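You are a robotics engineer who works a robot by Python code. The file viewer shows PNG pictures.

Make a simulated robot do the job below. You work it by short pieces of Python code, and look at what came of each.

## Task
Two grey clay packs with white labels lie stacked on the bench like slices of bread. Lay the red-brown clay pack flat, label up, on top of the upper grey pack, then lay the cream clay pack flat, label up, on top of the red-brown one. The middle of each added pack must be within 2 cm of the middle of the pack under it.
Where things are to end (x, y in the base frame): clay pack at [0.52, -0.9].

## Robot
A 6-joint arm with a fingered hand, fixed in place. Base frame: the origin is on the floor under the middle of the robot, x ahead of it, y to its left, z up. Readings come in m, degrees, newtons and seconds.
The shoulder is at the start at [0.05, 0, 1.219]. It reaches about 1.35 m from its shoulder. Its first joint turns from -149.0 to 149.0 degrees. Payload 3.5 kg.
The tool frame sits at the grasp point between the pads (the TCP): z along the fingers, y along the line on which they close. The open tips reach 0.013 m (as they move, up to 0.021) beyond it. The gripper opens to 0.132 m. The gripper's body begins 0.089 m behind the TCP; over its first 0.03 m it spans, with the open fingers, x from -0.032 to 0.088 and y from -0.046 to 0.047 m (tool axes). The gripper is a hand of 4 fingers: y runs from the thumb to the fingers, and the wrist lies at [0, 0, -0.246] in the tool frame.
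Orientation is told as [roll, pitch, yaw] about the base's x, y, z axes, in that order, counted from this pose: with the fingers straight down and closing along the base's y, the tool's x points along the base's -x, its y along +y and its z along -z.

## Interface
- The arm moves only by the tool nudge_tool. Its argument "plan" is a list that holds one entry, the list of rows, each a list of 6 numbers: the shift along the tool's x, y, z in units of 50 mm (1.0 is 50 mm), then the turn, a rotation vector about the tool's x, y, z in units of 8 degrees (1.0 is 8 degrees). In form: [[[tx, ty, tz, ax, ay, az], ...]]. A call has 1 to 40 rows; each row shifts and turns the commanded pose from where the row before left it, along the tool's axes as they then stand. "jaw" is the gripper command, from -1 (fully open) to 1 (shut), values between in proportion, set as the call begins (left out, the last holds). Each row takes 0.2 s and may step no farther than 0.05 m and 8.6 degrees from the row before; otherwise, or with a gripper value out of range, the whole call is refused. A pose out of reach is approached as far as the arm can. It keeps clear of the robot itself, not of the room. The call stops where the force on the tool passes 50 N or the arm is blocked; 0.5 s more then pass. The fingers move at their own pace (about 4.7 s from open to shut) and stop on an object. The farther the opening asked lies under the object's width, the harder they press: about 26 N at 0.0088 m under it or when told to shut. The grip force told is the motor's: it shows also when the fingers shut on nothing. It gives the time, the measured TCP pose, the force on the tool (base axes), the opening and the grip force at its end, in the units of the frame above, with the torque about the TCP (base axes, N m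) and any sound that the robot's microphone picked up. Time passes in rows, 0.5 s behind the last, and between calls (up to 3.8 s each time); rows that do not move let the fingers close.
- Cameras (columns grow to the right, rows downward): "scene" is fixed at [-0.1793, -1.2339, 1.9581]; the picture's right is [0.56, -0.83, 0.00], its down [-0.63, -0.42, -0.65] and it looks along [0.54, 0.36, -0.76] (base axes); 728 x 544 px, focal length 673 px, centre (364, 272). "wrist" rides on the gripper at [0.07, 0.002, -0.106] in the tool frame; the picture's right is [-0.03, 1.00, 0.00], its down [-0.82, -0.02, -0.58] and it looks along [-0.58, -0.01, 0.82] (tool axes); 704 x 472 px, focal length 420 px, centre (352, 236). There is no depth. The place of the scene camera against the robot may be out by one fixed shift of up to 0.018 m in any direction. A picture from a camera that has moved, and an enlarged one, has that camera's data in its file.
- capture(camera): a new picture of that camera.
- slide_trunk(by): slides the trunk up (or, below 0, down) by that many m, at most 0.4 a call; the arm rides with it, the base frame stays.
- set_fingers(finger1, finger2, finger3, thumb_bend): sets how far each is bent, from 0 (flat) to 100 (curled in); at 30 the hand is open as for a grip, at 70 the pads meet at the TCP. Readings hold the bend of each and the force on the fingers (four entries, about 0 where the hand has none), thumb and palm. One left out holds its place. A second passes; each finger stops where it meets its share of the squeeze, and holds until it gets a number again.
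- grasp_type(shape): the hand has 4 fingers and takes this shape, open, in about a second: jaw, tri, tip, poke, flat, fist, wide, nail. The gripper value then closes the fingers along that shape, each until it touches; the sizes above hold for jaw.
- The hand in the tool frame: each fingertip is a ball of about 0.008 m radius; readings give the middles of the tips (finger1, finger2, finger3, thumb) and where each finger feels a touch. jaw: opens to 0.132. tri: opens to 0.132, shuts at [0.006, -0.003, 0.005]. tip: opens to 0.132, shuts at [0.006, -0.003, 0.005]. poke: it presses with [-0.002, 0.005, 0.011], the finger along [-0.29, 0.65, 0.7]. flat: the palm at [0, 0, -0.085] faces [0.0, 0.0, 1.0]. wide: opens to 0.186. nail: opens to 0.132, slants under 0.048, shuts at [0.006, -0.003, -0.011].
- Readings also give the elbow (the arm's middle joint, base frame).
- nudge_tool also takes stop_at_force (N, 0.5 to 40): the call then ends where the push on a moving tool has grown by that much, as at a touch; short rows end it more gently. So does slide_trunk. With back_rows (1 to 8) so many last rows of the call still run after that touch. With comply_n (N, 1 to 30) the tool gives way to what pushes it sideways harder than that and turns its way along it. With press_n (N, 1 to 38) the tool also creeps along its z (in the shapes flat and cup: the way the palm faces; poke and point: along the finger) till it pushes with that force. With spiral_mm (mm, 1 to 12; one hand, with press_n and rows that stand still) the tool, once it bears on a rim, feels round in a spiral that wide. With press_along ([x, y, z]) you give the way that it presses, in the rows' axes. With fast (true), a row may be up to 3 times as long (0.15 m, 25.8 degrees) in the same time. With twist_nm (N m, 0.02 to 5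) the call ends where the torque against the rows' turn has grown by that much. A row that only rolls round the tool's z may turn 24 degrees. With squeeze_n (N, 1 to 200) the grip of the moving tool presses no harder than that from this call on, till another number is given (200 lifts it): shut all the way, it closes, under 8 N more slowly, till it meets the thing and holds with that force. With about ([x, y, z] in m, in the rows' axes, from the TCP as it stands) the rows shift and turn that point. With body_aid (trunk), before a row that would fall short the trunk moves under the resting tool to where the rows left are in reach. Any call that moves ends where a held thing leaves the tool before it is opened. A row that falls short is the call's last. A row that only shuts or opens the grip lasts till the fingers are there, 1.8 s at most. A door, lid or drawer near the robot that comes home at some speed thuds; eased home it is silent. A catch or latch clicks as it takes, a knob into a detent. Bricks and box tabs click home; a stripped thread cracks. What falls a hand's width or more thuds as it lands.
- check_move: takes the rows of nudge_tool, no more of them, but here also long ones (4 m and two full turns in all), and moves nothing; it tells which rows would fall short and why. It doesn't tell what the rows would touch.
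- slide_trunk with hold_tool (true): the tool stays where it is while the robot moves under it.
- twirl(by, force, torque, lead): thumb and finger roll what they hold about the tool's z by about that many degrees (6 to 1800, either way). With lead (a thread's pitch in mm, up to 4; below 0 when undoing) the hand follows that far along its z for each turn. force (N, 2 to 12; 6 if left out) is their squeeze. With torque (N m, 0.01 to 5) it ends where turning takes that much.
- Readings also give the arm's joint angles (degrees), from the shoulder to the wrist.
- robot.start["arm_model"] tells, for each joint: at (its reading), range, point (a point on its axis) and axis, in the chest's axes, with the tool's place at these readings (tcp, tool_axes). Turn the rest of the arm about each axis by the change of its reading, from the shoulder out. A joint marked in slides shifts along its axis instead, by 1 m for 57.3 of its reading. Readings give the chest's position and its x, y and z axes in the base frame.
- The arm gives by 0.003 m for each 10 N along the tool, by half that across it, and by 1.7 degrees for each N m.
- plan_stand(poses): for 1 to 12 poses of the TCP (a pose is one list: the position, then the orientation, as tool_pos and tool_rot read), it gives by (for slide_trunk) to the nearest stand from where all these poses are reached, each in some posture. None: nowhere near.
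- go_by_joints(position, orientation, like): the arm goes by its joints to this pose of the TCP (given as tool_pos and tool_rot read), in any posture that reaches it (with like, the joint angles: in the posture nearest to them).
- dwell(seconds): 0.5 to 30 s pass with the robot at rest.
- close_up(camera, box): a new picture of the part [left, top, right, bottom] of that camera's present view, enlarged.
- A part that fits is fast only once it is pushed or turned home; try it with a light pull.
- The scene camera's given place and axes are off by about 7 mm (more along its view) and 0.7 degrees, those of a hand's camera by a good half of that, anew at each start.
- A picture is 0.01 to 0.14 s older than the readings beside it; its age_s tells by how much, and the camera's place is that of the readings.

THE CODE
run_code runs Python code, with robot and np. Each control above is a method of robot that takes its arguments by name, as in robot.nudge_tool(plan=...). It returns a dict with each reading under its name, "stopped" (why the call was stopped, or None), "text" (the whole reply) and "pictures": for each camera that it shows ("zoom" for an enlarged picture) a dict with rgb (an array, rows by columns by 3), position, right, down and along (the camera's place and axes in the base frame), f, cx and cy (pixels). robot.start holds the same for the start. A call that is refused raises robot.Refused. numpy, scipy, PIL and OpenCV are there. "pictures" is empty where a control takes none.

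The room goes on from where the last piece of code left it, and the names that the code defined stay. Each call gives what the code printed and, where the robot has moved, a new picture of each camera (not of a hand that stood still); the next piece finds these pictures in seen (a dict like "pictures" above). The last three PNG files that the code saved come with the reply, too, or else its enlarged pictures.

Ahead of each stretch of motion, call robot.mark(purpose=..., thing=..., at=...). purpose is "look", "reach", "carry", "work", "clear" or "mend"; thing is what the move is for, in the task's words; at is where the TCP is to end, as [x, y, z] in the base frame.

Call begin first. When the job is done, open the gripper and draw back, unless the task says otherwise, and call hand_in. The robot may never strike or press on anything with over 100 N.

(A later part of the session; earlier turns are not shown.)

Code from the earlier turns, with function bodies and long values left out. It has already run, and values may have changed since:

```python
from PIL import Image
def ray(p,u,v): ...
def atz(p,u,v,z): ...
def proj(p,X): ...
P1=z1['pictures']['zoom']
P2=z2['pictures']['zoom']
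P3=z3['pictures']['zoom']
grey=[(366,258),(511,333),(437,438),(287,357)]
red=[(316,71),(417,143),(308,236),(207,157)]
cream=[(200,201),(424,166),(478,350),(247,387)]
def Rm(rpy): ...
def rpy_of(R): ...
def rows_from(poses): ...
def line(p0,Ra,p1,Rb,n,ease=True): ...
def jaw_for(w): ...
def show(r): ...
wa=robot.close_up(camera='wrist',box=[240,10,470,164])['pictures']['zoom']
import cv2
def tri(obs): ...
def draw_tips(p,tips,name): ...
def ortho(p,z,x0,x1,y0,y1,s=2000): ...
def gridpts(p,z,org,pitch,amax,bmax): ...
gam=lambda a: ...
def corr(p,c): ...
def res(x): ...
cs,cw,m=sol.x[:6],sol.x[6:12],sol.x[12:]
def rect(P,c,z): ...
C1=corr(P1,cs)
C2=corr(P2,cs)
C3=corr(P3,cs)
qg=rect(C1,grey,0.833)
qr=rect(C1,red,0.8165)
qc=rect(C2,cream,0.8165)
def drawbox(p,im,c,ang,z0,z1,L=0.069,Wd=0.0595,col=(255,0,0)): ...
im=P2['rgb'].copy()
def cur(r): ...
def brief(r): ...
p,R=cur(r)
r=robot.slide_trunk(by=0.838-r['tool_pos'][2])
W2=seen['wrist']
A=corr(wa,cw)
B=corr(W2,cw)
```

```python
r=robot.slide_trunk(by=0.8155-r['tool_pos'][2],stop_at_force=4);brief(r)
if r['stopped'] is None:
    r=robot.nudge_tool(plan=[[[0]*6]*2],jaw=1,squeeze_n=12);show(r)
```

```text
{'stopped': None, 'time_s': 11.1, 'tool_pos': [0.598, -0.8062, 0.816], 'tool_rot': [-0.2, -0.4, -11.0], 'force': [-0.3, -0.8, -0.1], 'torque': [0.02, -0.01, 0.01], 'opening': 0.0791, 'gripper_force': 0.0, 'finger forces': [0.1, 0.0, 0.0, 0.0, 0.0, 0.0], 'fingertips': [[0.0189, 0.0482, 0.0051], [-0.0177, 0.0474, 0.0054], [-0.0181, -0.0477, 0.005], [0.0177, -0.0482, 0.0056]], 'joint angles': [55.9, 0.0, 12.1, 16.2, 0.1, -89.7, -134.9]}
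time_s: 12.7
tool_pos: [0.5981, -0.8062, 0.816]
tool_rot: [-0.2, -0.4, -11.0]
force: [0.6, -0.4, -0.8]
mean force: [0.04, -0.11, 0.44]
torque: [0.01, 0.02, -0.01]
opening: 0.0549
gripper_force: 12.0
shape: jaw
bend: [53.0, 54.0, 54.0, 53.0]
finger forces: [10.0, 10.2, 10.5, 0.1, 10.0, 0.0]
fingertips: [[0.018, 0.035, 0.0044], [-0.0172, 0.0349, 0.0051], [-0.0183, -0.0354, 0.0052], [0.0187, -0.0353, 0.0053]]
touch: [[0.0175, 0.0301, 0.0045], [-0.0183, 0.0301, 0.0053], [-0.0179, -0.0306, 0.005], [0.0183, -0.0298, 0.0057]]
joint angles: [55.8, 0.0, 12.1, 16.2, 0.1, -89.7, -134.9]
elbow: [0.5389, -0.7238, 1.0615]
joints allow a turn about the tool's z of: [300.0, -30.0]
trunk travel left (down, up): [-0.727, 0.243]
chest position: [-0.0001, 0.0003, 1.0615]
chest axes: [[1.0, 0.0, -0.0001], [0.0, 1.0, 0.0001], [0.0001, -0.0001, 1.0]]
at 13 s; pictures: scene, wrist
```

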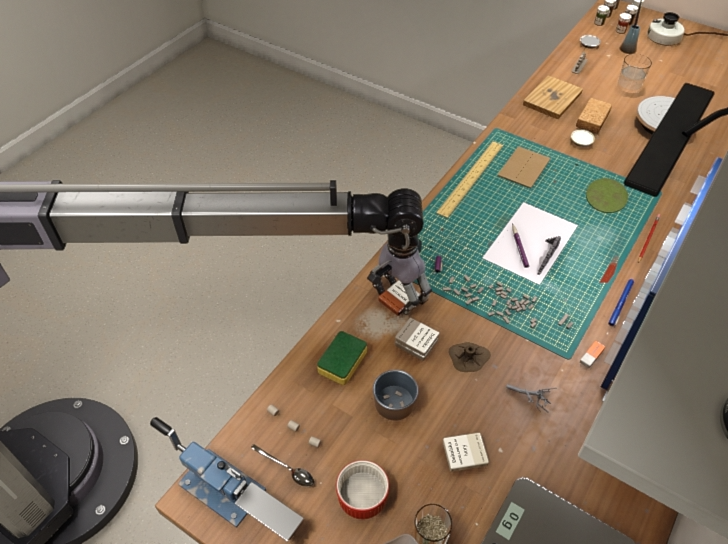

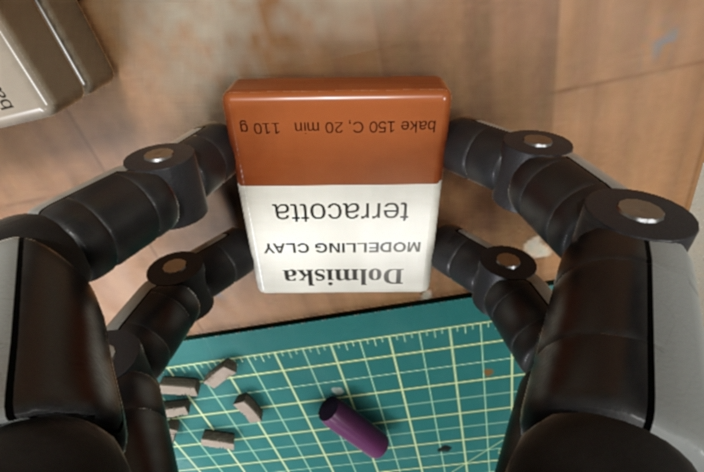

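```python
W3=seen['wrist'];p,R=cur(r)
q=rect(corr(W3,cw),[(429,293),(257,294),(222,95),(453,92)],0.8165)
off=R.T@(q.mean(0)-p);off[2]=0;print(off)
stack=np.array([0.5198,-0.8953])
Rp=Rm([0,0,-89.8]);tgt=stack-(Rp@off)[:2]
robot.mark(purpose='carry',thing='red-brown clay pack',at=[float(tgt[0]),float(tgt[1]),0.849])
r=robot.slide_trunk(by=0.058);brief(r)
if r['stopped'] is None and r['opening']>0.05:
    p,R=cur(r)
    r=robot.nudge_tool(plan=[rows_from(line(p,R,[*tgt,p[2]],Rp,15))]);brief(r)
```

```text
[ 0.5942 -0.8068  0.8165] [0.0594 0.0681 0.0581 0.0684] [-101.6393  167.7638   78.5894  -11.1507]
[ 0.0037 -0.0014  0.    ]
{'stopped': 'the held thing left the tool; the commanded pose is now the measured one', 'time_s': 14.2, 'tool_pos': [0.5969, -0.8072, 0.8741], 'tool_rot': [-0.2, -0.4, -11.0], 'force': [0.1, -0.8, -0.1], 'torque': [0.01, 0.01, 0.03], 'opening': 0.0215, 'gripper_force': 0.0, 'finger forces': [0.0, 0.0, 0.0, 0.0, 0.1, 0.1], 'fingertips': [[0.0182, 0.0188, 0.0049], [-0.018, 0.0181, 0.0053], [-0.0175, -0.0182, 0.005], [0.0176, -0.0201, 0.0067]], 'joint angles': [55.8, 0.0, 12.1, 16.2, 0.1, -89.7, -134.9]}
at 14 s; pictures: scene, wrist
```

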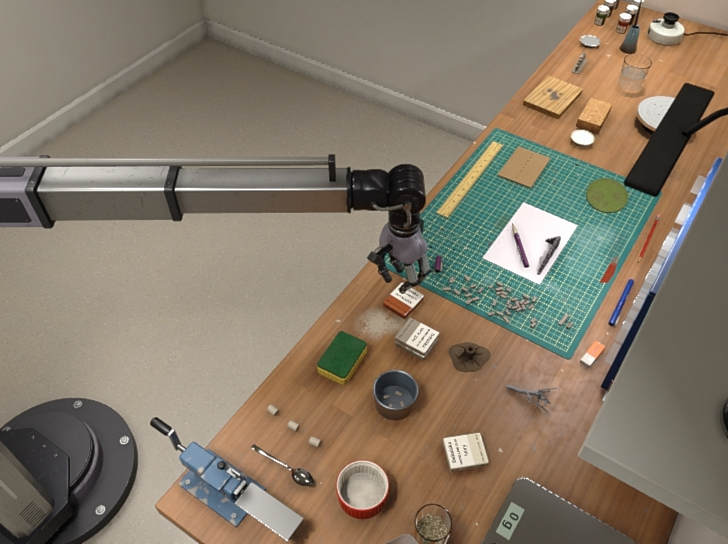

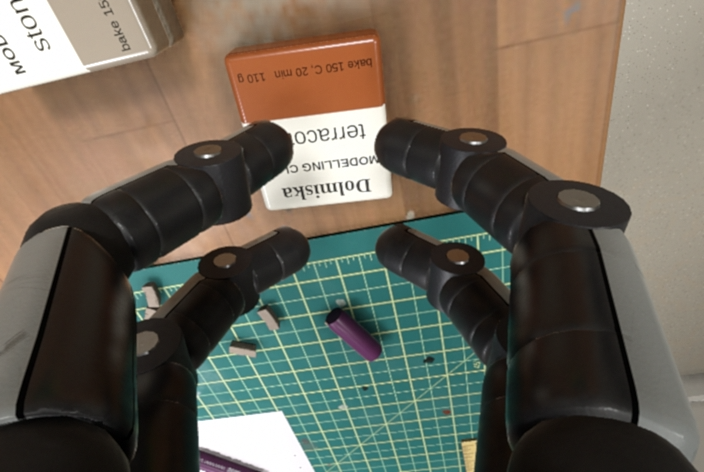

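```python
print(r['text'])
W4=seen['wrist']
s4=robot.close_up(camera='scene',box=[350,265,470,375])['pictures']['zoom']
w4=robot.close_up(camera='wrist',box=[160,10,480,225])['pictures']['zoom']
Image.fromarray(s4['rgb']).save('a.png');Image.fromarray(w4['rgb']).save('b.png')
im=cv2.resize(gam(W3['rgb'])[50:330,130:550],None,fx=2.5,fy=2.5,interpolation=cv2.INTER_CUBIC);Image.fromarray(im).save('c.png')
```

```text
time_s: 14.2
tool_pos: [0.5969, -0.8072, 0.8741]
tool_rot: [-0.2, -0.4, -11.0]
force: [0.1, -0.8, -0.1]
torque: [0.01, 0.01, 0.03]
opening: 0.0215
gripper_force: 0.0
shape: jaw
bend: [64.0, 64.0, 64.0, 63.0]
finger forces: [0.0, 0.0, 0.0, 0.0, 0.1, 0.1]
fingertips: [[0.0182, 0.0188, 0.0049], [-0.018, 0.0181, 0.0053], [-0.0175, -0.0182, 0.005], [0.0176, -0.0201, 0.0067]]
joint angles: [55.8, 0.0, 12.1, 16.2, 0.1, -89.7, -134.9]
elbow: [0.5396, -0.7227, 1.1215]
trunk travel left (down, up): [-0.786, 0.184]
chest position: [0.0005, 0.0003, 1.1197]
chest axes: [[1.0, 0.0, 0.0], [0.0, 1.0, 0.0], [0.0, 0.0, 1.0]]
stopped: the held thing left the tool; the commanded pose is now the measured one
at 15 s; pictures: a.png, b.png, c.png
```

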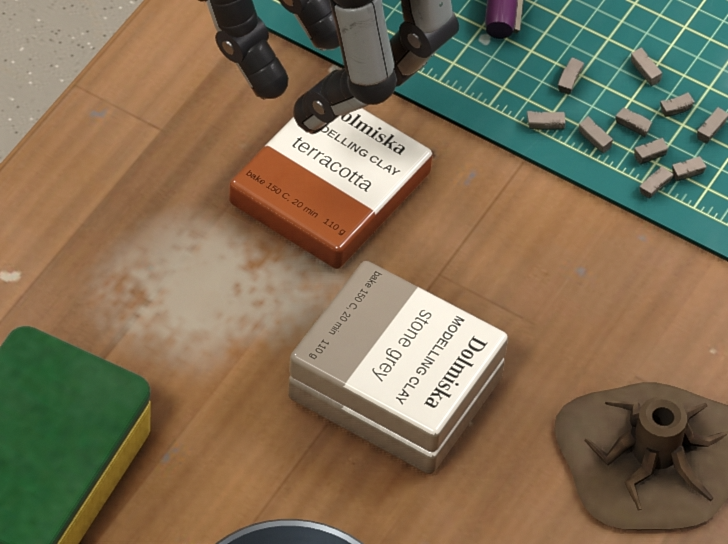

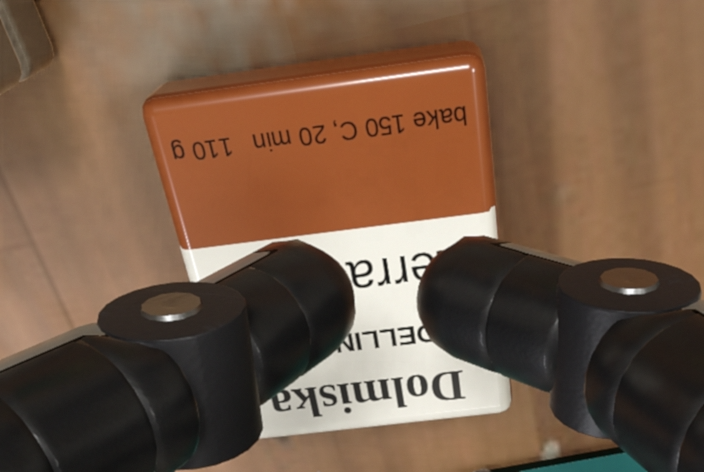

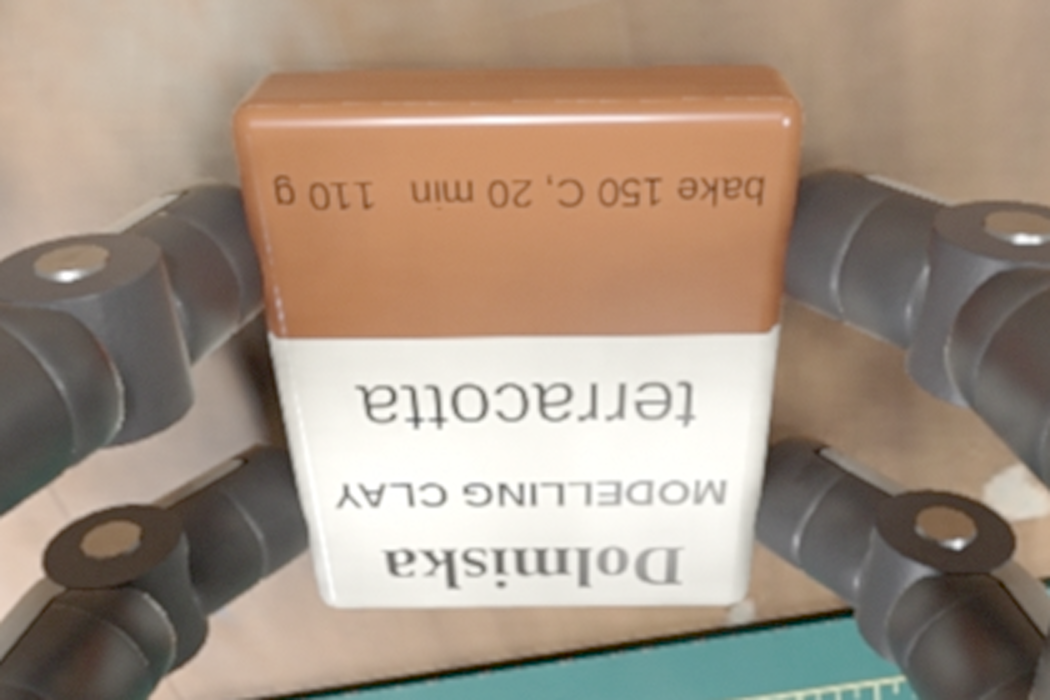

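```python
q1=rect(corr(w4,cw),[(511,412),(232,441),(142,100),(484,55)],0.815)
q1b=rect(corr(W4,cw),[(392,197.5),(265.5,211),(224.5,55.5),(380,35)],0.815)
C4=corr(s4,cs)
a=[atz(C4,*x,0.815) for x in [(435,150),(340,251),(228,181)]];print(a,(a[0]+a[2])/2)
im=s4['rgb'].copy();drawbox(C4,im,q1.mean(0),-5,0.8,0.816,0.07,0.06);drawbox(C4,im,stack,-90,0.8,0.832,0.07,0.06);Image.fromarray(im).save('a.png')
B=corr(W4,cw);im=W4['rgb'].copy();drawbox(B,im,q1.mean(0),-5,0.8,0.816,0.07,0.06);drawbox(B,im,stack,-90,0.8,0.832,0.07,0.06);Image.fromarray(im).save('b.png')
```

```text
[ 0.5938 -0.8178  0.815 ] [0.0603 0.0696 0.0592 0.0695] [-95.3724 173.6923  84.5941  -5.4191]
[ 0.5937 -0.8178  0.815 ] [0.06   0.0696 0.0591 0.0694] [-95.1907 173.6915  84.6069  -5.5367]
[array([ 0.6275, -0.85  ,  0.815 ]), array([ 0.5584, -0.8441,  0.815 ]), array([ 0.5636, -0.7846,  0.815 ])] [ 0.5955 -0.8173  0.815 ]
at 15 s; pictures: a.png, b.png
```

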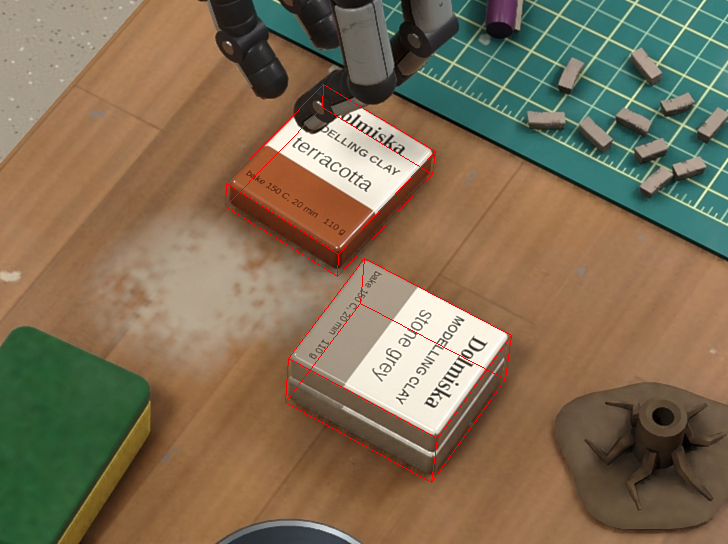

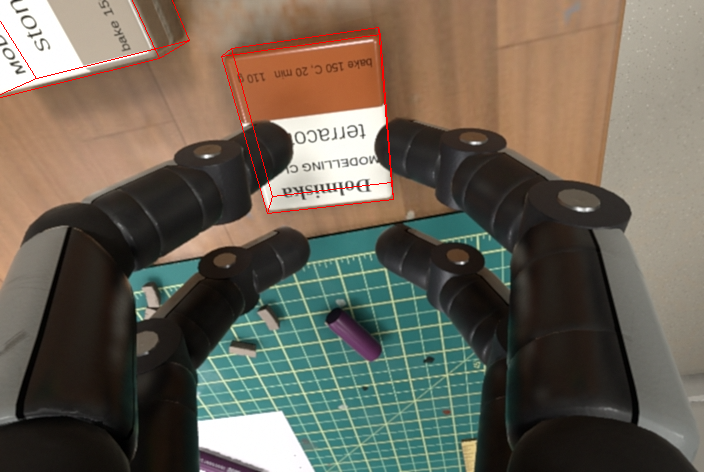

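```python
robot.mark(purpose='mend',thing='red-brown clay pack',at=[0.594,-0.818,0.813])
p,R=cur(r)
r=robot.nudge_tool(plan=[rows_from(line(p,R,[0.594,-0.8176,p[2]],Rm([0,0,-5.6]),10))],jaw=jaw_for(0.08));brief(r)
if r['opening']>0.066:
    r=robot.slide_trunk(by=0.8128-r['tool_pos'][2],stop_at_force=3);brief(r)
```

```text
{'stopped': None, 'time_s': 17.1, 'tool_pos': [0.595, -0.8182, 0.8747], 'tool_rot': [0.1, 0.0, -5.7], 'force': [-0.2, -0.2, -0.7], 'torque': [0.0, -0.01, 0.0], 'opening': 0.0804, 'gripper_force': 0.1, 'finger forces': [0.0, 0.0, 0.1, 0.0, 0.0, 0.0], 'fingertips': [[0.0181, 0.0477, 0.0062], [-0.0178, 0.0484, 0.0063], [-0.0179, -0.0476, 0.006], [0.0178, -0.0481, 0.0071]], 'joint angles': [56.3, 0.0, 12.4, 16.4, 0.1, -90.1, -140.8]}
{'stopped': 'the force on the tool changed by as much as was asked; the commanded pose is now the measured one', 'time_s': 21.7, 'tool_pos': [0.5944, -0.8175, 0.8143], 'tool_rot': [0.1, 0.0, -5.4], 'force': [0.4, 0.0, 1.7], 'torque': [-0.02, -0.06, -0.03], 'opening': 0.0804, 'gripper_force': 0.0, 'finger forces': [0.6, 0.2, 0.9, 0.0, 0.0, 0.1], 'fingertips': [[0.0181, 0.0477, 0.0062], [-0.0178, 0.0484, 0.0063], [-0.0178, -0.0489, 0.0049], [0.0178, -0.0481, 0.0071]], 'joint angles': [56.3, 0.0, 12.4, 16.4, 0.1, -90.1, -140.9]}
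at 22 s; pictures: scene, wrist
```

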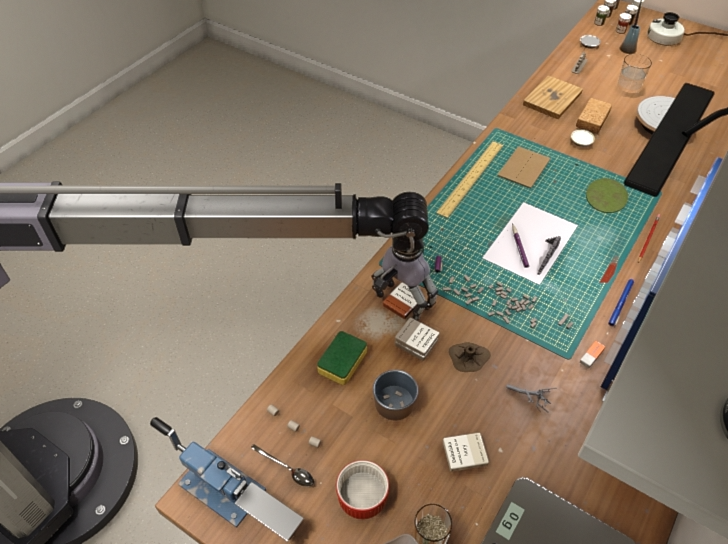

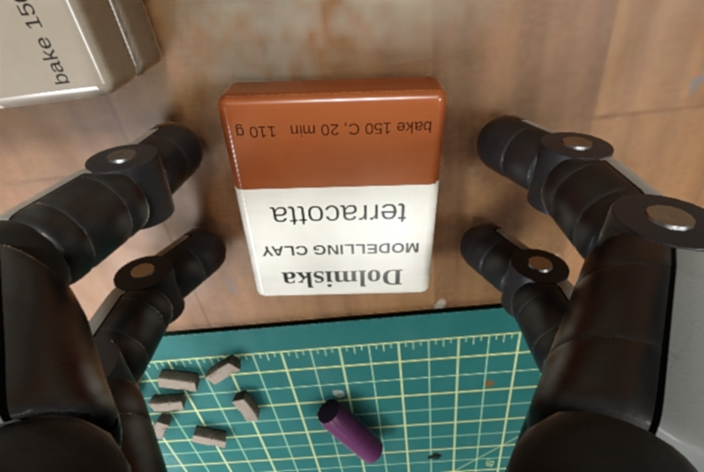

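```python
r=robot.nudge_tool(plan=[[[0]*6]*2],jaw=1,squeeze_n=8);show(r)
Wg=robot.capture(camera='wrist')['pictures']['wrist'];z_pick=r['tool_pos'][2]
robot.mark(purpose='carry',thing='red-brown clay pack',at=[0.52,-0.896,0.846])
if r['gripper_force']>5:
    r=robot.slide_trunk(by=0.012,stop_at_force=20);show(r)
Image.fromarray(Wg['rgb']).save('a.png')
```

```text
time_s: 23.6
tool_pos: [0.5944, -0.8176, 0.8141]
tool_rot: [0.1, 0.0, -5.5]
force: [-0.3, -1.2, 1.3]
mean force: [0.01, -0.28, 1.49]
torque: [-0.02, 0.03, -0.01]
opening: 0.0548
gripper_force: 7.8
shape: jaw
bend: [53.0, 53.0, 54.0, 54.0]
finger forces: [7.0, 7.0, 6.8, 0.0, 7.6, 0.0]
fingertips: [[0.0179, 0.0372, 0.0046], [-0.0186, 0.0359, 0.0053], [-0.0177, -0.0361, 0.0045], [0.0182, -0.0343, 0.005]]
touch: [[0.0182, 0.0304, 0.0058], [-0.0177, 0.0313, 0.0049], [-0.0179, -0.0284, 0.0044], [0.0181, -0.0294, 0.0053]]
joint angles: [56.3, 0.0, 12.4, 16.4, 0.1, -90.1, -140.9]
elbow: [0.5397, -0.7365, 1.0606]
joints allow a turn about the tool's z of: [310.0, -30.0]
trunk travel left (down, up): [-0.726, 0.244]
chest position: [0.0004, 0.0002, 1.061]
chest axes: [[1.0, 0.0, 0.0], [0.0, 1.0, 0.0001], [0.0, -0.0001, 1.0]]
time_s: 24.9
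tool_pos: [0.5965, -0.818, 0.8267]
tool_rot: [0.1, 0.0, -5.5]
force: [0.5, 0.2, -1.4]
torque: [0.02, -0.02, 0.0]
opening: 0.0548
gripper_force: 8.1
shape: jaw
bend: [53.0, 53.0, 54.0, 54.0]
finger forces: [7.2, 7.1, 6.5, 0.0, 7.6, 0.0]
fingertips: [[0.0179, 0.0372, 0.0046], [-0.0186, 0.0359, 0.0053], [-0.0177, -0.0361, 0.0045], [0.0182, -0.0343, 0.005]]
touch: [[0.0177, 0.0312, 0.0053], [-0.0182, 0.0313, 0.0054], [-0.0181, -0.0296, 0.0055], [0.0174, -0.0289, 0.0044]]
joint angles: [56.3, 0.0, 12.5, 16.4, 0.1, -90.1, -140.9]
elbow: [0.5395, -0.7361, 1.0731]
trunk travel left (down, up): [-0.738, 0.232]
chest position: [0.0003, -0.001, 1.0721]
chest axes: [[1.0, 0.0, -0.0001], [0.0, 1.0, 0.0001], [0.0001, -0.0001, 1.0]]
at 25 s; pictures: scene, wrist, a.png
```

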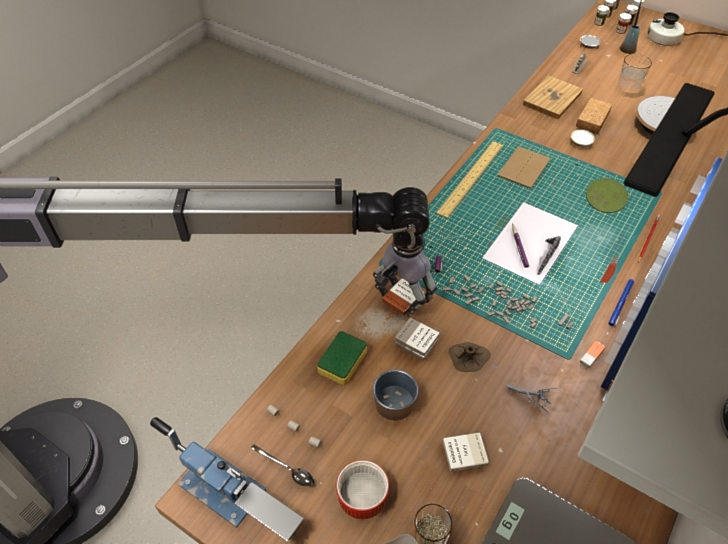

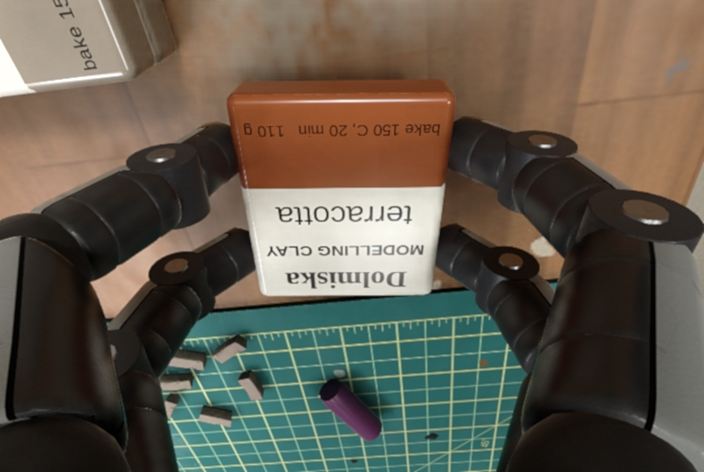

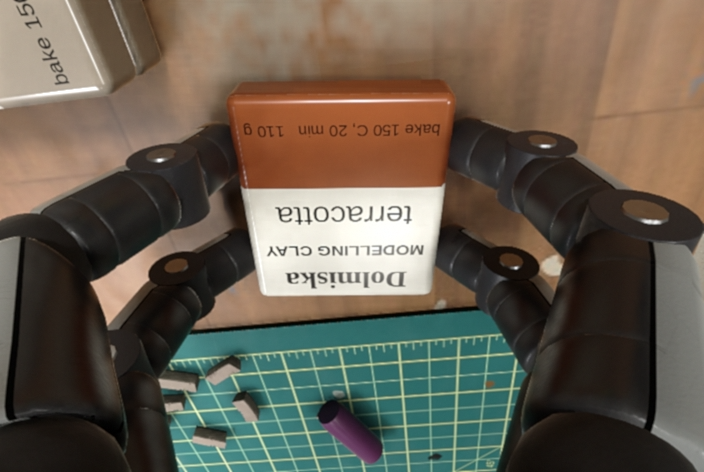

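```python
W5=seen['wrist'];p,R=cur(r)
q=rect(corr(W5,cw),[(433,296),(261,297),(226,99),(456,96)],p[2]+0.001)
off=R.T@(q.mean(0)-p);off[2]=0;print(off)
off[1]=0.0005
Rp=Rm([0,0,-89.8]);tgt=stack-(Rp@off)[:2]
robot.mark(purpose='carry',thing='red-brown clay pack',at=[float(tgt[0]),float(tgt[1]),0.846])
r=robot.slide_trunk(by=0.866-p[2],stop_at_force=20);brief(r)
if r['stopped'] is None and r['opening']>0.05:
    p,R=cur(r)
    r=robot.nudge_tool(plan=[rows_from(line(p,R,[*tgt,p[2]],Rp,16))]);brief(r)
```

```text
[ 0.5945 -0.8169  0.8277] [0.0598 0.0684 0.0584 0.0688] [-96.4101 173.6588  84.0118  -5.1799]
[0.0021 0.0009 0.    ]
{'stopped': None, 'time_s': 27.9, 'tool_pos': [0.5948, -0.8166, 0.8655], 'tool_rot': [0.1, 0.0, -5.5], 'force': [-1.7, -0.7, -1.2], 'torque': [-0.02, -0.01, -0.01], 'opening': 0.0548, 'gripper_force': 8.0, 'finger forces': [7.1, 7.1, 6.5, 0.0, 7.5, 0.0], 'fingertips': [[0.0179, 0.0372, 0.0046], [-0.0186, 0.0359, 0.0053], [-0.0177, -0.0361, 0.0045], [0.0182, -0.0343, 0.005]], 'joint angles': [56.3, 0.0, 12.5, 16.3, 0.1, -90.1, -140.9]}
{'stopped': None, 'time_s': 31.7, 'tool_pos': [0.5207, -0.8985, 0.8664], 'tool_rot': [0.0, 0.1, -89.9], 'force': [-0.3, -0.4, -1.2], 'torque': [0.0, 0.03, -0.02], 'opening': 0.0548, 'gripper_force': 7.8, 'finger forces': [7.1, 7.1, 6.6, 0.0, 7.6, 0.1], 'fingertips': [[0.0179, 0.0372, 0.0046], [-0.0186, 0.0359, 0.0053], [-0.0177, -0.0361, 0.0045], [0.0182, -0.0343, 0.005]], 'joint angles': [62.4, 0.0, 13.5, 17.1, 0.0, -90.1, -62.5]}
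at 32 s; pictures: scene, wrist
```

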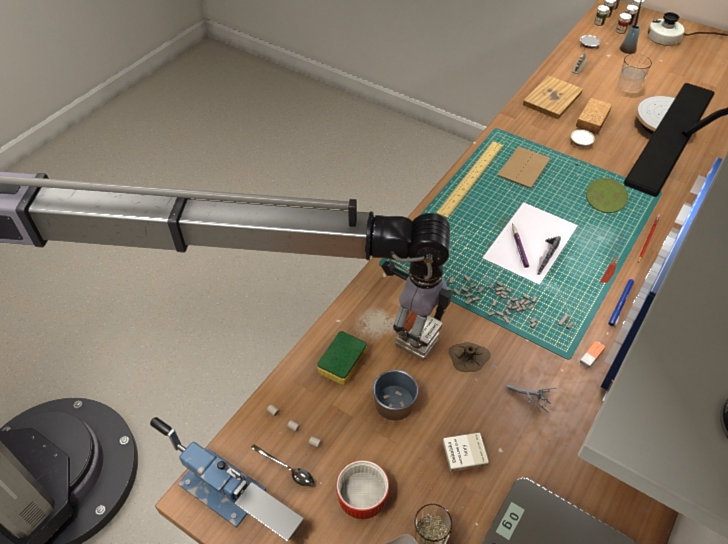

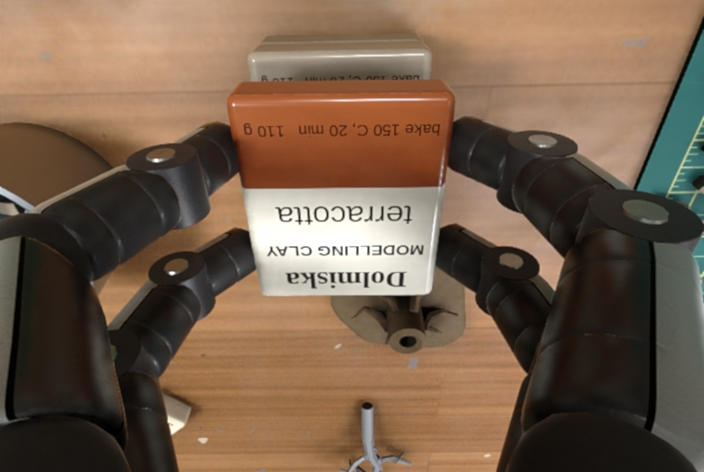

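```python
W6=seen['wrist'];B=corr(W6,cw);p,R=cur(r)
g=np.array([atz(B,*x,0.8305) for x in [(247,55),(431,51)]]);h=np.array([atz(B,*x,p[2]+0.0005) for x in [(226,99),(456,96)]])
print(g,h,(g-h).mean(0))
if np.linalg.norm((g-h).mean(0)[:2])<0.004:
    r=robot.slide_trunk(by=0.8435-p[2],stop_at_force=2.5);show(r)
```

```text
[[ 0.489  -0.8619  0.8305]
 [ 0.5483 -0.862   0.8305]] [[ 0.4906 -0.8649  0.8669]
 [ 0.5493 -0.8654  0.8669]] [-0.0013  0.0032 -0.0364]
time_s: 33.8
tool_pos: [0.5196, -0.8976, 0.8481]
tool_rot: [-0.1, 0.2, -89.8]
force: [-0.1, 0.6, -0.6]
torque: [0.01, 0.02, -0.02]
opening: 0.0548
gripper_force: 7.8
shape: jaw
bend: [53.0, 53.0, 54.0, 54.0]
finger forces: [7.8, 7.7, 7.4, 0.0, 8.1, 0.0]
fingertips: [[0.0179, 0.0372, 0.0046], [-0.0186, 0.0359, 0.0053], [-0.0177, -0.0361, 0.0045], [0.0182, -0.0343, 0.005]]
touch: [[0.019, 0.0306, 0.0055], [-0.0173, 0.0305, 0.004], [-0.0184, -0.0286, 0.0056], [0.0181, -0.0281, 0.0054]]
joint angles: [62.4, 0.0, 13.5, 17.1, 0.0, -90.1, -62.6]
elbow: [0.471, -0.8082, 1.0932]
trunk travel left (down, up): [-0.757, 0.213]
chest position: [-0.0, 0.0001, 1.0929]
chest axes: [[1.0, 0.0, 0.0001], [0.0, 1.0, -0.0001], [-0.0001, 0.0001, 1.0]]
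stopped: the force on the tool changed by as much as was asked; the commanded pose is now the measured one
at 34 s; pictures: scene, wrist
```

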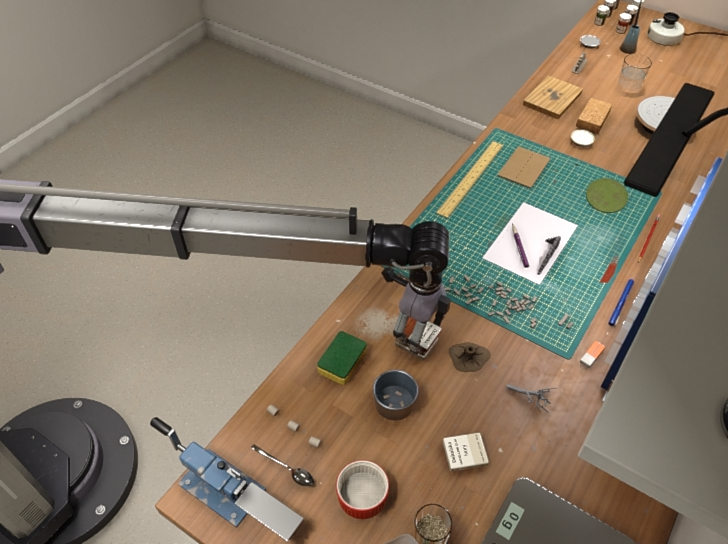

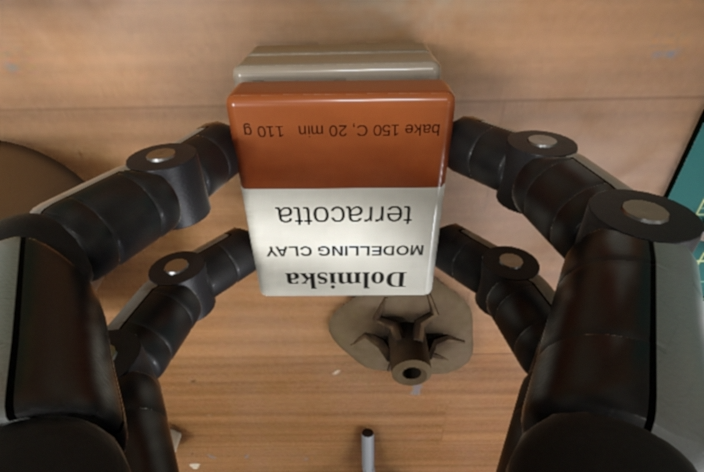

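```python
robot.mark(purpose='clear',thing='red-brown clay pack',at=[0.52,-0.898,0.90])
r=robot.nudge_tool(plan=[[[0]*6]],jaw=jaw_for(0.084));brief(r)
if r['opening']>0.07:
    r=robot.slide_trunk(by=0.90-r['tool_pos'][2]);brief(r)
p,R=cur(r)
cc=np.array([0.3615,-1.0916]);ang=-47.1
def cream_pose(cc,ang,tilt,back,zw):
    u=np.array([np.cos(np.radians(ang)),np.sin(np.radians(ang))])
    Rc=Rm([0,-tilt,ang]);return np.array([*(cc-u*back),zw+0.2463*Rc[2,2]]),Rc
for tilt in [4,5,5.5,6,6.5,7,8]:
    pc,Rc=cream_pose(cc,ang,tilt,0.009,p[2]+0.2463)
    w=pc-0.2463*Rc[:,2]
    print(tilt,np.hypot(w[0]-0.05,w[1]),robot.check_move(plan=[rows_from(line(p,R,pc,Rc,12))])['text'])
s5=robot.close_up(camera='scene',box=[350,300,510,430])['pictures']['zoom'];Image.fromarray(s5['rgb']).save('a.png')
```

```text
{'stopped': None, 'time_s': 35.5, 'tool_pos': [0.521, -0.8978, 0.847], 'tool_rot': [-0.1, 0.2, -89.8], 'force': [-0.5, -0.5, 0.0], 'torque': [-0.03, 0.01, 0.0], 'opening': 0.0819, 'gripper_force': 0.0, 'finger forces': [0.0, 0.1, 0.0, 0.0, 0.0, 0.1], 'fingertips': [[0.0181, 0.0497, 0.0052], [-0.0179, 0.05, 0.0045], [-0.0179, -0.0501, 0.0047], [0.0181, -0.0501, 0.0049]], 'joint angles': [62.4, 0.0, 13.5, 17.1, 0.0, -90.1, -62.6]}
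{'stopped': None, 'time_s': 36.6, 'tool_pos': [0.5203, -0.8989, 0.9006], 'tool_rot': [-0.1, 0.2, -89.8], 'force': [-0.3, 0.4, -0.4], 'torque': [-0.01, 0.02, 0.02], 'opening': 0.082, 'gripper_force': 0.1, 'finger forces': [0.0, 0.0, 0.0, 0.0, 0.0, 0.0], 'fingertips': [[0.0181, 0.0497, 0.0052], [-0.0179, 0.05, 0.0045], [-0.0179, -0.0501, 0.0047], [0.0181, -0.0501, 0.0049]], 'joint angles': [62.4, 0.0, 13.5, 17.1, 0.0, -90.1, -62.6]}
4 1.111905656725573 every row is in reach
fingertips at the last pose, as now bent (base frame): [[0.38, -1.038, 0.894], [0.404, -1.064, 0.896], [0.331, -1.132, 0.896], [0.306, -1.106, 0.894]]
5 1.1081091504107354 every row is in reach
fingertips at the last pose, as now bent (base frame): [[0.38, -1.038, 0.894], [0.404, -1.064, 0.897], [0.331, -1.132, 0.897], [0.306, -1.106, 0.894]]
5.5 1.1062143349334683 every row is in reach
fingertips at the last pose, as now bent (base frame): [[0.38, -1.038, 0.894], [0.404, -1.064, 0.897], [0.331, -1.132, 0.897], [0.306, -1.106, 0.894]]
6 1.1043220070192097 every row is in reach
fingertips at the last pose, as now bent (base frame): [[0.38, -1.038, 0.894], [0.404, -1.064, 0.898], [0.331, -1.132, 0.898], [0.306, -1.106, 0.894]]
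6.5 1.1024323130207978 every row is in reach
fingertips at the last pose, as now bent (base frame): [[0.38, -1.038, 0.894], [0.404, -1.064, 0.898], [0.331, -1.133, 0.898], [0.306, -1.106, 0.894]]
7 1.1005453988912919 every row is in reach
fingertips at the last pose, as now bent (base frame): [[0.38, -1.038, 0.894], [0.404, -1.064, 0.898], [0.331, -1.133, 0.898], [0.306, -1.106, 0.894]]
8 1.0967804919713926 every row is in reach
fingertips at the last pose, as now bent (base frame): [[0.38, -1.038, 0.894], [0.404, -1.064, 0.899], [0.331, -1.133, 0.899], [0.307, -1.106, 0.894]]
at 37 s; pictures: scene, wrist, a.png
```

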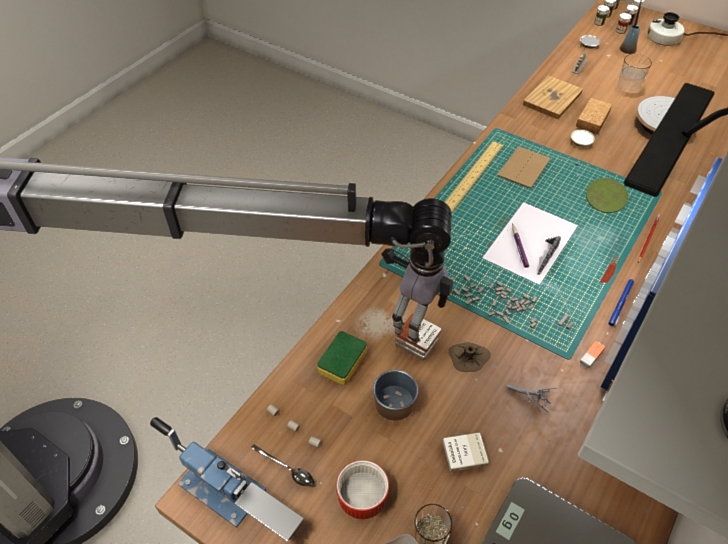

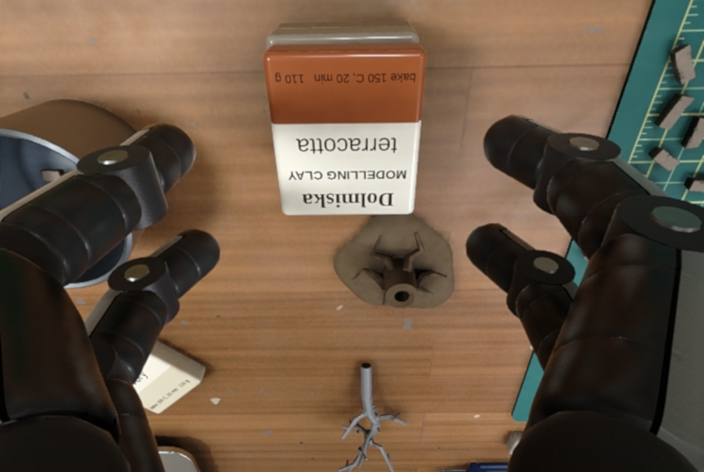

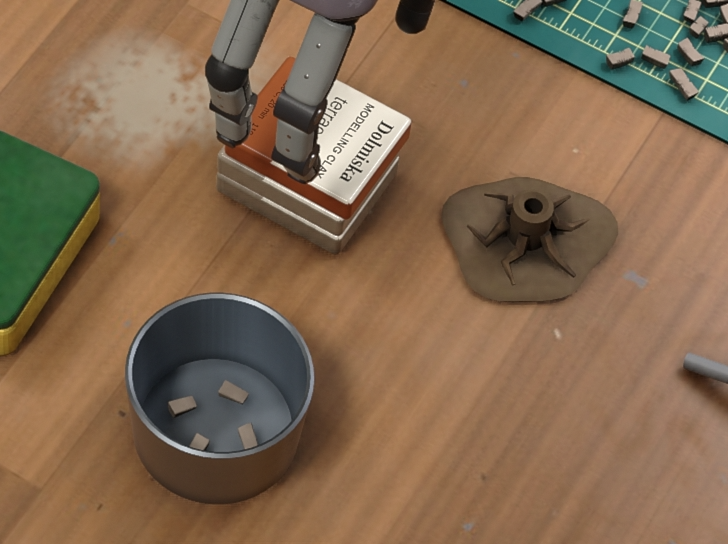

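```python
C5=corr(s5,cs);b=atz(C5,222,503,0.8)
for z in [0.84,0.85,0.86,0.87]: print(z,atz(C5,220,455,z)-b)
W7=seen['wrist']
qred=rect(corr(W7,cw),[(414,214),(283,215),(262,55),(427,51)],0.8465)
print([atz(C5,*x,0.8465) for x in [(413,120),(345,207),(292,56)]])
pc,Rc=cream_pose(cc,ang,5.8,0.009,p[2]+0.2463)
robot.mark(purpose='reach',thing='cream clay pack',at=[float(pc[0]),float(pc[1]),0.816])
r=robot.nudge_tool(plan=[rows_from(line(p,R,pc,Rc,14))]);brief(r)
```

```text
0.84 [0.0007 0.0032 0.04  ]
0.85 [-0.0042  0.0006  0.05  ]
0.86 [-0.009 -0.002  0.06 ]
0.87 [-0.0138 -0.0046  0.07  ]
[ 0.5199 -0.8989  0.8465] [0.0601 0.0689 0.0601 0.0697] [179.5672  90.0076   0.3281 -90.0198]
[array([ 0.551 , -0.9325,  0.8465]), array([ 0.4902, -0.9305,  0.8465]), array([ 0.5516, -0.8648,  0.8465])]
{'stopped': None, 'time_s': 39.7, 'tool_pos': [0.3539, -1.0849, 0.9006], 'tool_rot': [0.0, -5.8, -47.0], 'force': [0.5, 0.5, 0.2], 'torque': [0.01, 0.0, 0.04], 'opening': 0.082, 'gripper_force': 0.1, 'finger forces': [0.0, 0.0, 0.0, 0.1, 0.0, 0.1], 'fingertips': [[0.0181, 0.0497, 0.0052], [-0.0179, 0.05, 0.0045], [-0.0179, -0.0501, 0.0047], [0.0181, -0.0501, 0.0049]], 'joint angles': [74.9, 0.0, 17.6, 18.2, 2.8, -84.9, -118.1]}
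at 40 s; pictures: scene, wrist
```

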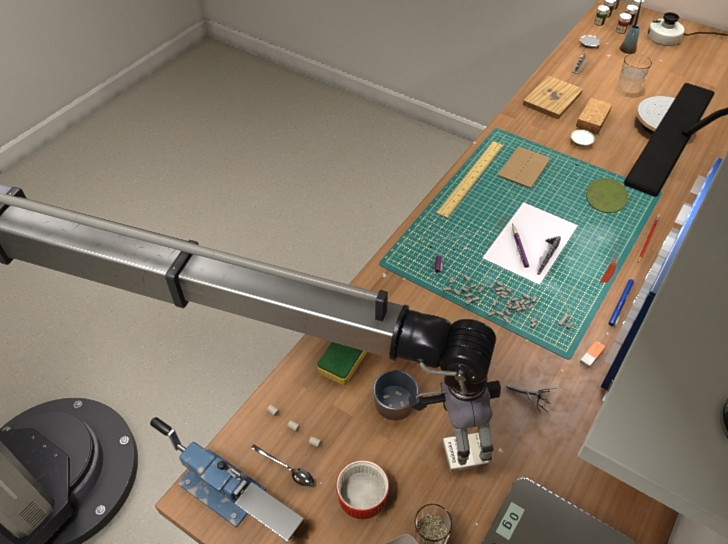

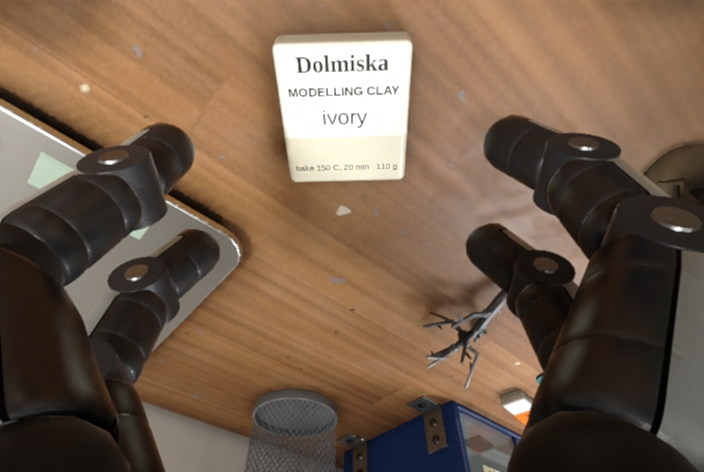

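```python
W8=seen['wrist'];p,R=cur(r)
qc2=rect(corr(W8,cw),[(405,180),(290,182),(272,44),(413,41)],0.8148)
u=np.array([np.cos(np.radians(ang)),np.sin(np.radians(ang))]);v=np.array([-u[1],u[0]])
d=qc2.mean(0)[:2]-p[:2];print('along',d@u,'across',d@v)
s6=robot.close_up(camera='scene',box=[360,290,480,380])['pictures']['zoom'];Image.fromarray(s6['rgb']).save('a.png')
```

```text
[ 0.3604 -1.0931  0.8148] [0.0609 0.0693 0.0594 0.0693] [-137.1586  132.5107   42.869   -46.2896]
along 0.010409726175795529 across -0.0007938182949097658
at 40 s; pictures: a.png
```

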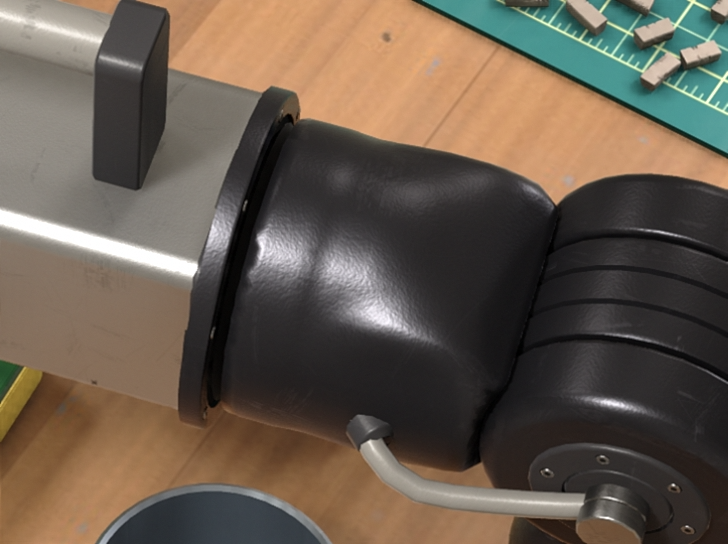

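```python
r=robot.slide_trunk(by=0.832-p[2]);brief(r)
r=robot.slide_trunk(by=0.8142-r['tool_pos'][2],stop_at_force=4);brief(r)
if r['tool_pos'][2]<0.8175:
    r=robot.nudge_tool(plan=[[[0]*6]*2],jaw=1,squeeze_n=8);show(r)
```

```text
{'stopped': None, 'time_s': 41.1, 'tool_pos': [0.3543, -1.0833, 0.8305], 'tool_rot': [-0.1, -5.8, -47.0], 'force': [-0.4, -0.1, 0.2], 'torque': [-0.02, -0.04, 0.02], 'opening': 0.082, 'gripper_force': 0.0, 'finger forces': [0.1, 0.0, 0.1, 0.0, 0.0, 0.0], 'fingertips': [[0.0181, 0.0497, 0.0052], [-0.0179, 0.05, 0.0045], [-0.0179, -0.0501, 0.0047], [0.0181, -0.0501, 0.0049]], 'joint angles': [74.9, 0.0, 17.6, 18.2, 2.7, -84.9, -118.0]}
{'stopped': 'the force on the tool changed by as much as was asked; the commanded pose is now the measured one', 'time_s': 43.1, 'tool_pos': [0.3531, -1.0839, 0.8149], 'tool_rot': [0.3, -5.6, -47.0], 'force': [-0.4, -0.2, 4.2], 'torque': [0.17, -0.09, -0.04], 'opening': 0.0821, 'gripper_force': 0.2, 'finger forces': [3.6, 0.0, 0.0, 0.0, 0.0, 0.0], 'fingertips': [[0.0181, 0.0497, 0.0052], [-0.0179, 0.05, 0.0045], [-0.0179, -0.0501, 0.0047], [0.0181, -0.0501, 0.0049]], 'joint angles': [75.0, 0.0, 17.6, 18.2, 3.0, -85.2, -118.0]}
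time_s: 46.0
tool_pos: [0.3534, -1.0835, 0.8147]
tool_rot: [0.3, -5.6, -47.1]
force: [1.2, 1.4, 1.5]
mean force: [0.77, 0.44, 4.05]
torque: [0.15, -0.04, -0.03]
opening: 0.0563
gripper_force: 7.6
shape: jaw
bend: [53.0, 53.0, 53.0, 53.0]
finger forces: [8.9, 6.6, 6.2, 0.0, 6.5, 0.1]
fingertips: [[0.0182, 0.0356, 0.0034], [-0.018, 0.0357, 0.005], [-0.0179, -0.0349, 0.0051], [0.0178, -0.0355, 0.0044]]
touch: [[0.0199, 0.0314, 0.0074], [-0.0178, 0.03, 0.0051], [-0.018, -0.0302, 0.005], [0.0185, -0.0299, 0.0051]]
joint angles: [74.9, 0.0, 17.6, 18.2, 2.9, -85.2, -118.0]
elbow: [0.31, -0.9686, 1.0623]
joints allow a turn about the tool's z of: [290.0, -50.0]
trunk travel left (down, up): [-0.726, 0.244]
chest position: [0.001, 0.0005, 1.0599]
chest axes: [[1.0, 0.0, 0.0], [0.0, 1.0, -0.0002], [0.0, 0.0002, 1.0]]
at 46 s; pictures: scene, wrist
```

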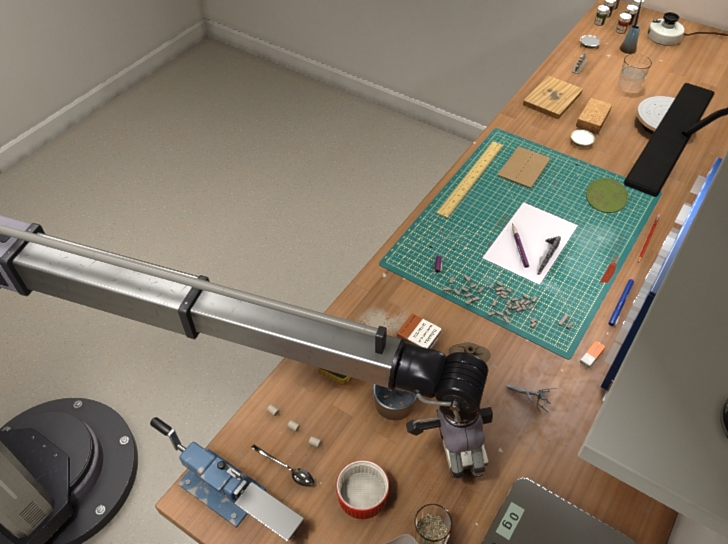

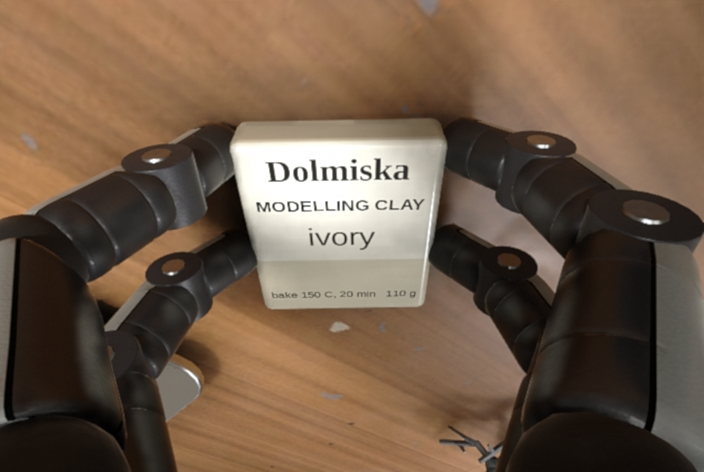

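```python
W9=seen['wrist'];p,R=cur(r);R_pick=R;p_pick=p
q=rect(corr(W9,cw),[(424,307),(265,309),(229,141),(447,138)],0.8148)
offc=R.T@(q.mean(0)-p);print(offc)
robot.mark(purpose='carry',thing='cream clay pack',at=[0.52,-0.888,0.864])
r=robot.slide_trunk(by=0.884-p[2],stop_at_force=20);show(r)
```

```text
[ 0.3603 -1.0908  0.8148] [0.0596 0.0694 0.0582 0.0695] [-137.7205  131.9471   42.3528  -46.9442]
[-0.01    0.0001  0.0009]
time_s: 50.9
tool_pos: [0.3548, -1.0851, 0.8853]
tool_rot: [0.1, -5.7, -47.0]
force: [0.0, -0.2, -1.5]
torque: [0.03, -0.01, 0.01]
opening: 0.0557
gripper_force: 8.0
shape: jaw
bend: [53.0, 53.0, 53.0, 53.0]
finger forces: [6.8, 6.3, 6.5, 0.1, 6.8, 0.0]
fingertips: [[0.0174, 0.0364, 0.0052], [-0.0182, 0.0341, 0.0051], [-0.0179, -0.0349, 0.0051], [0.0182, -0.0357, 0.0047]]
touch: [[0.0177, 0.0301, 0.0049], [-0.0173, 0.0291, 0.004], [-0.0178, -0.0304, 0.0044], [0.0176, -0.0296, 0.0052]]
joint angles: [74.9, 0.0, 17.6, 18.2, 2.7, -84.9, -118.0]
elbow: [0.3118, -0.9699, 1.1276]
trunk travel left (down, up): [-0.795, 0.175]
chest position: [-0.0015, -0.0002, 1.131]
chest axes: [[1.0, 0.0, 0.0], [0.0, 1.0, 0.0001], [0.0, -0.0001, 1.0]]
at 51 s; pictures: scene, wrist
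```

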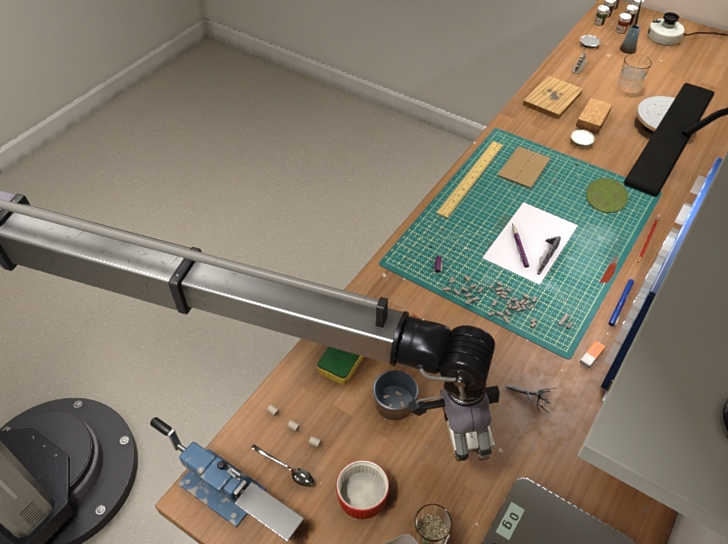

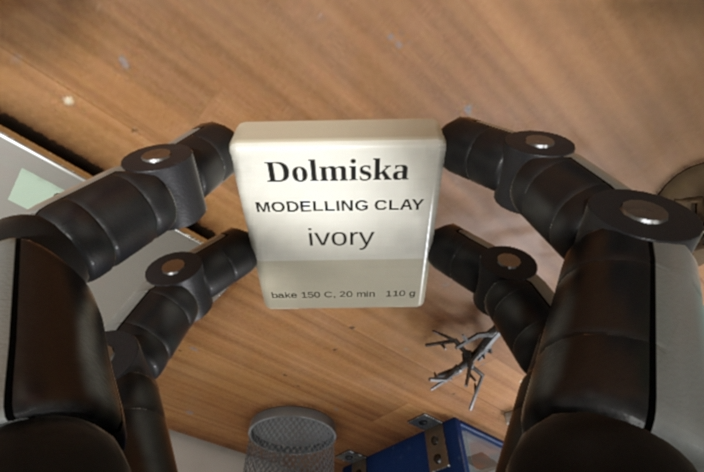

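```python
p,R=cur(r)
Rp=Rm([0.2,-5.65,-89.7]);tgt=np.array([0.5200,-0.8975])-(Rp@offc)[:2];print(tgt)
robot.mark(purpose='carry',thing='cream clay pack',at=[float(tgt[0]),float(tgt[1]),0.864])
r=robot.nudge_tool(plan=[rows_from(line(p,R,[*tgt,p[2]],Rp,18))]);brief(r)
```

```text
[ 0.5199 -0.8875]
{'stopped': None, 'time_s': 54.8, 'tool_pos': [0.5196, -0.8871, 0.8859], 'tool_rot': [0.3, -5.6, -89.8], 'force': [0.4, 0.6, -1.8], 'torque': [0.03, 0.01, -0.04], 'opening': 0.0557, 'gripper_force': 8.3, 'finger forces': [6.8, 6.3, 6.5, 0.0, 6.7, 0.1], 'fingertips': [[0.0174, 0.0364, 0.0052], [-0.0182, 0.0341, 0.0051], [-0.0179, -0.0349, 0.0051], [0.0182, -0.0357, 0.0047]], 'joint angles': [61.5, 0.0, 14.1, 14.6, -2.4, -84.9, -61.6]}
at 55 s; pictures: scene, wrist
```

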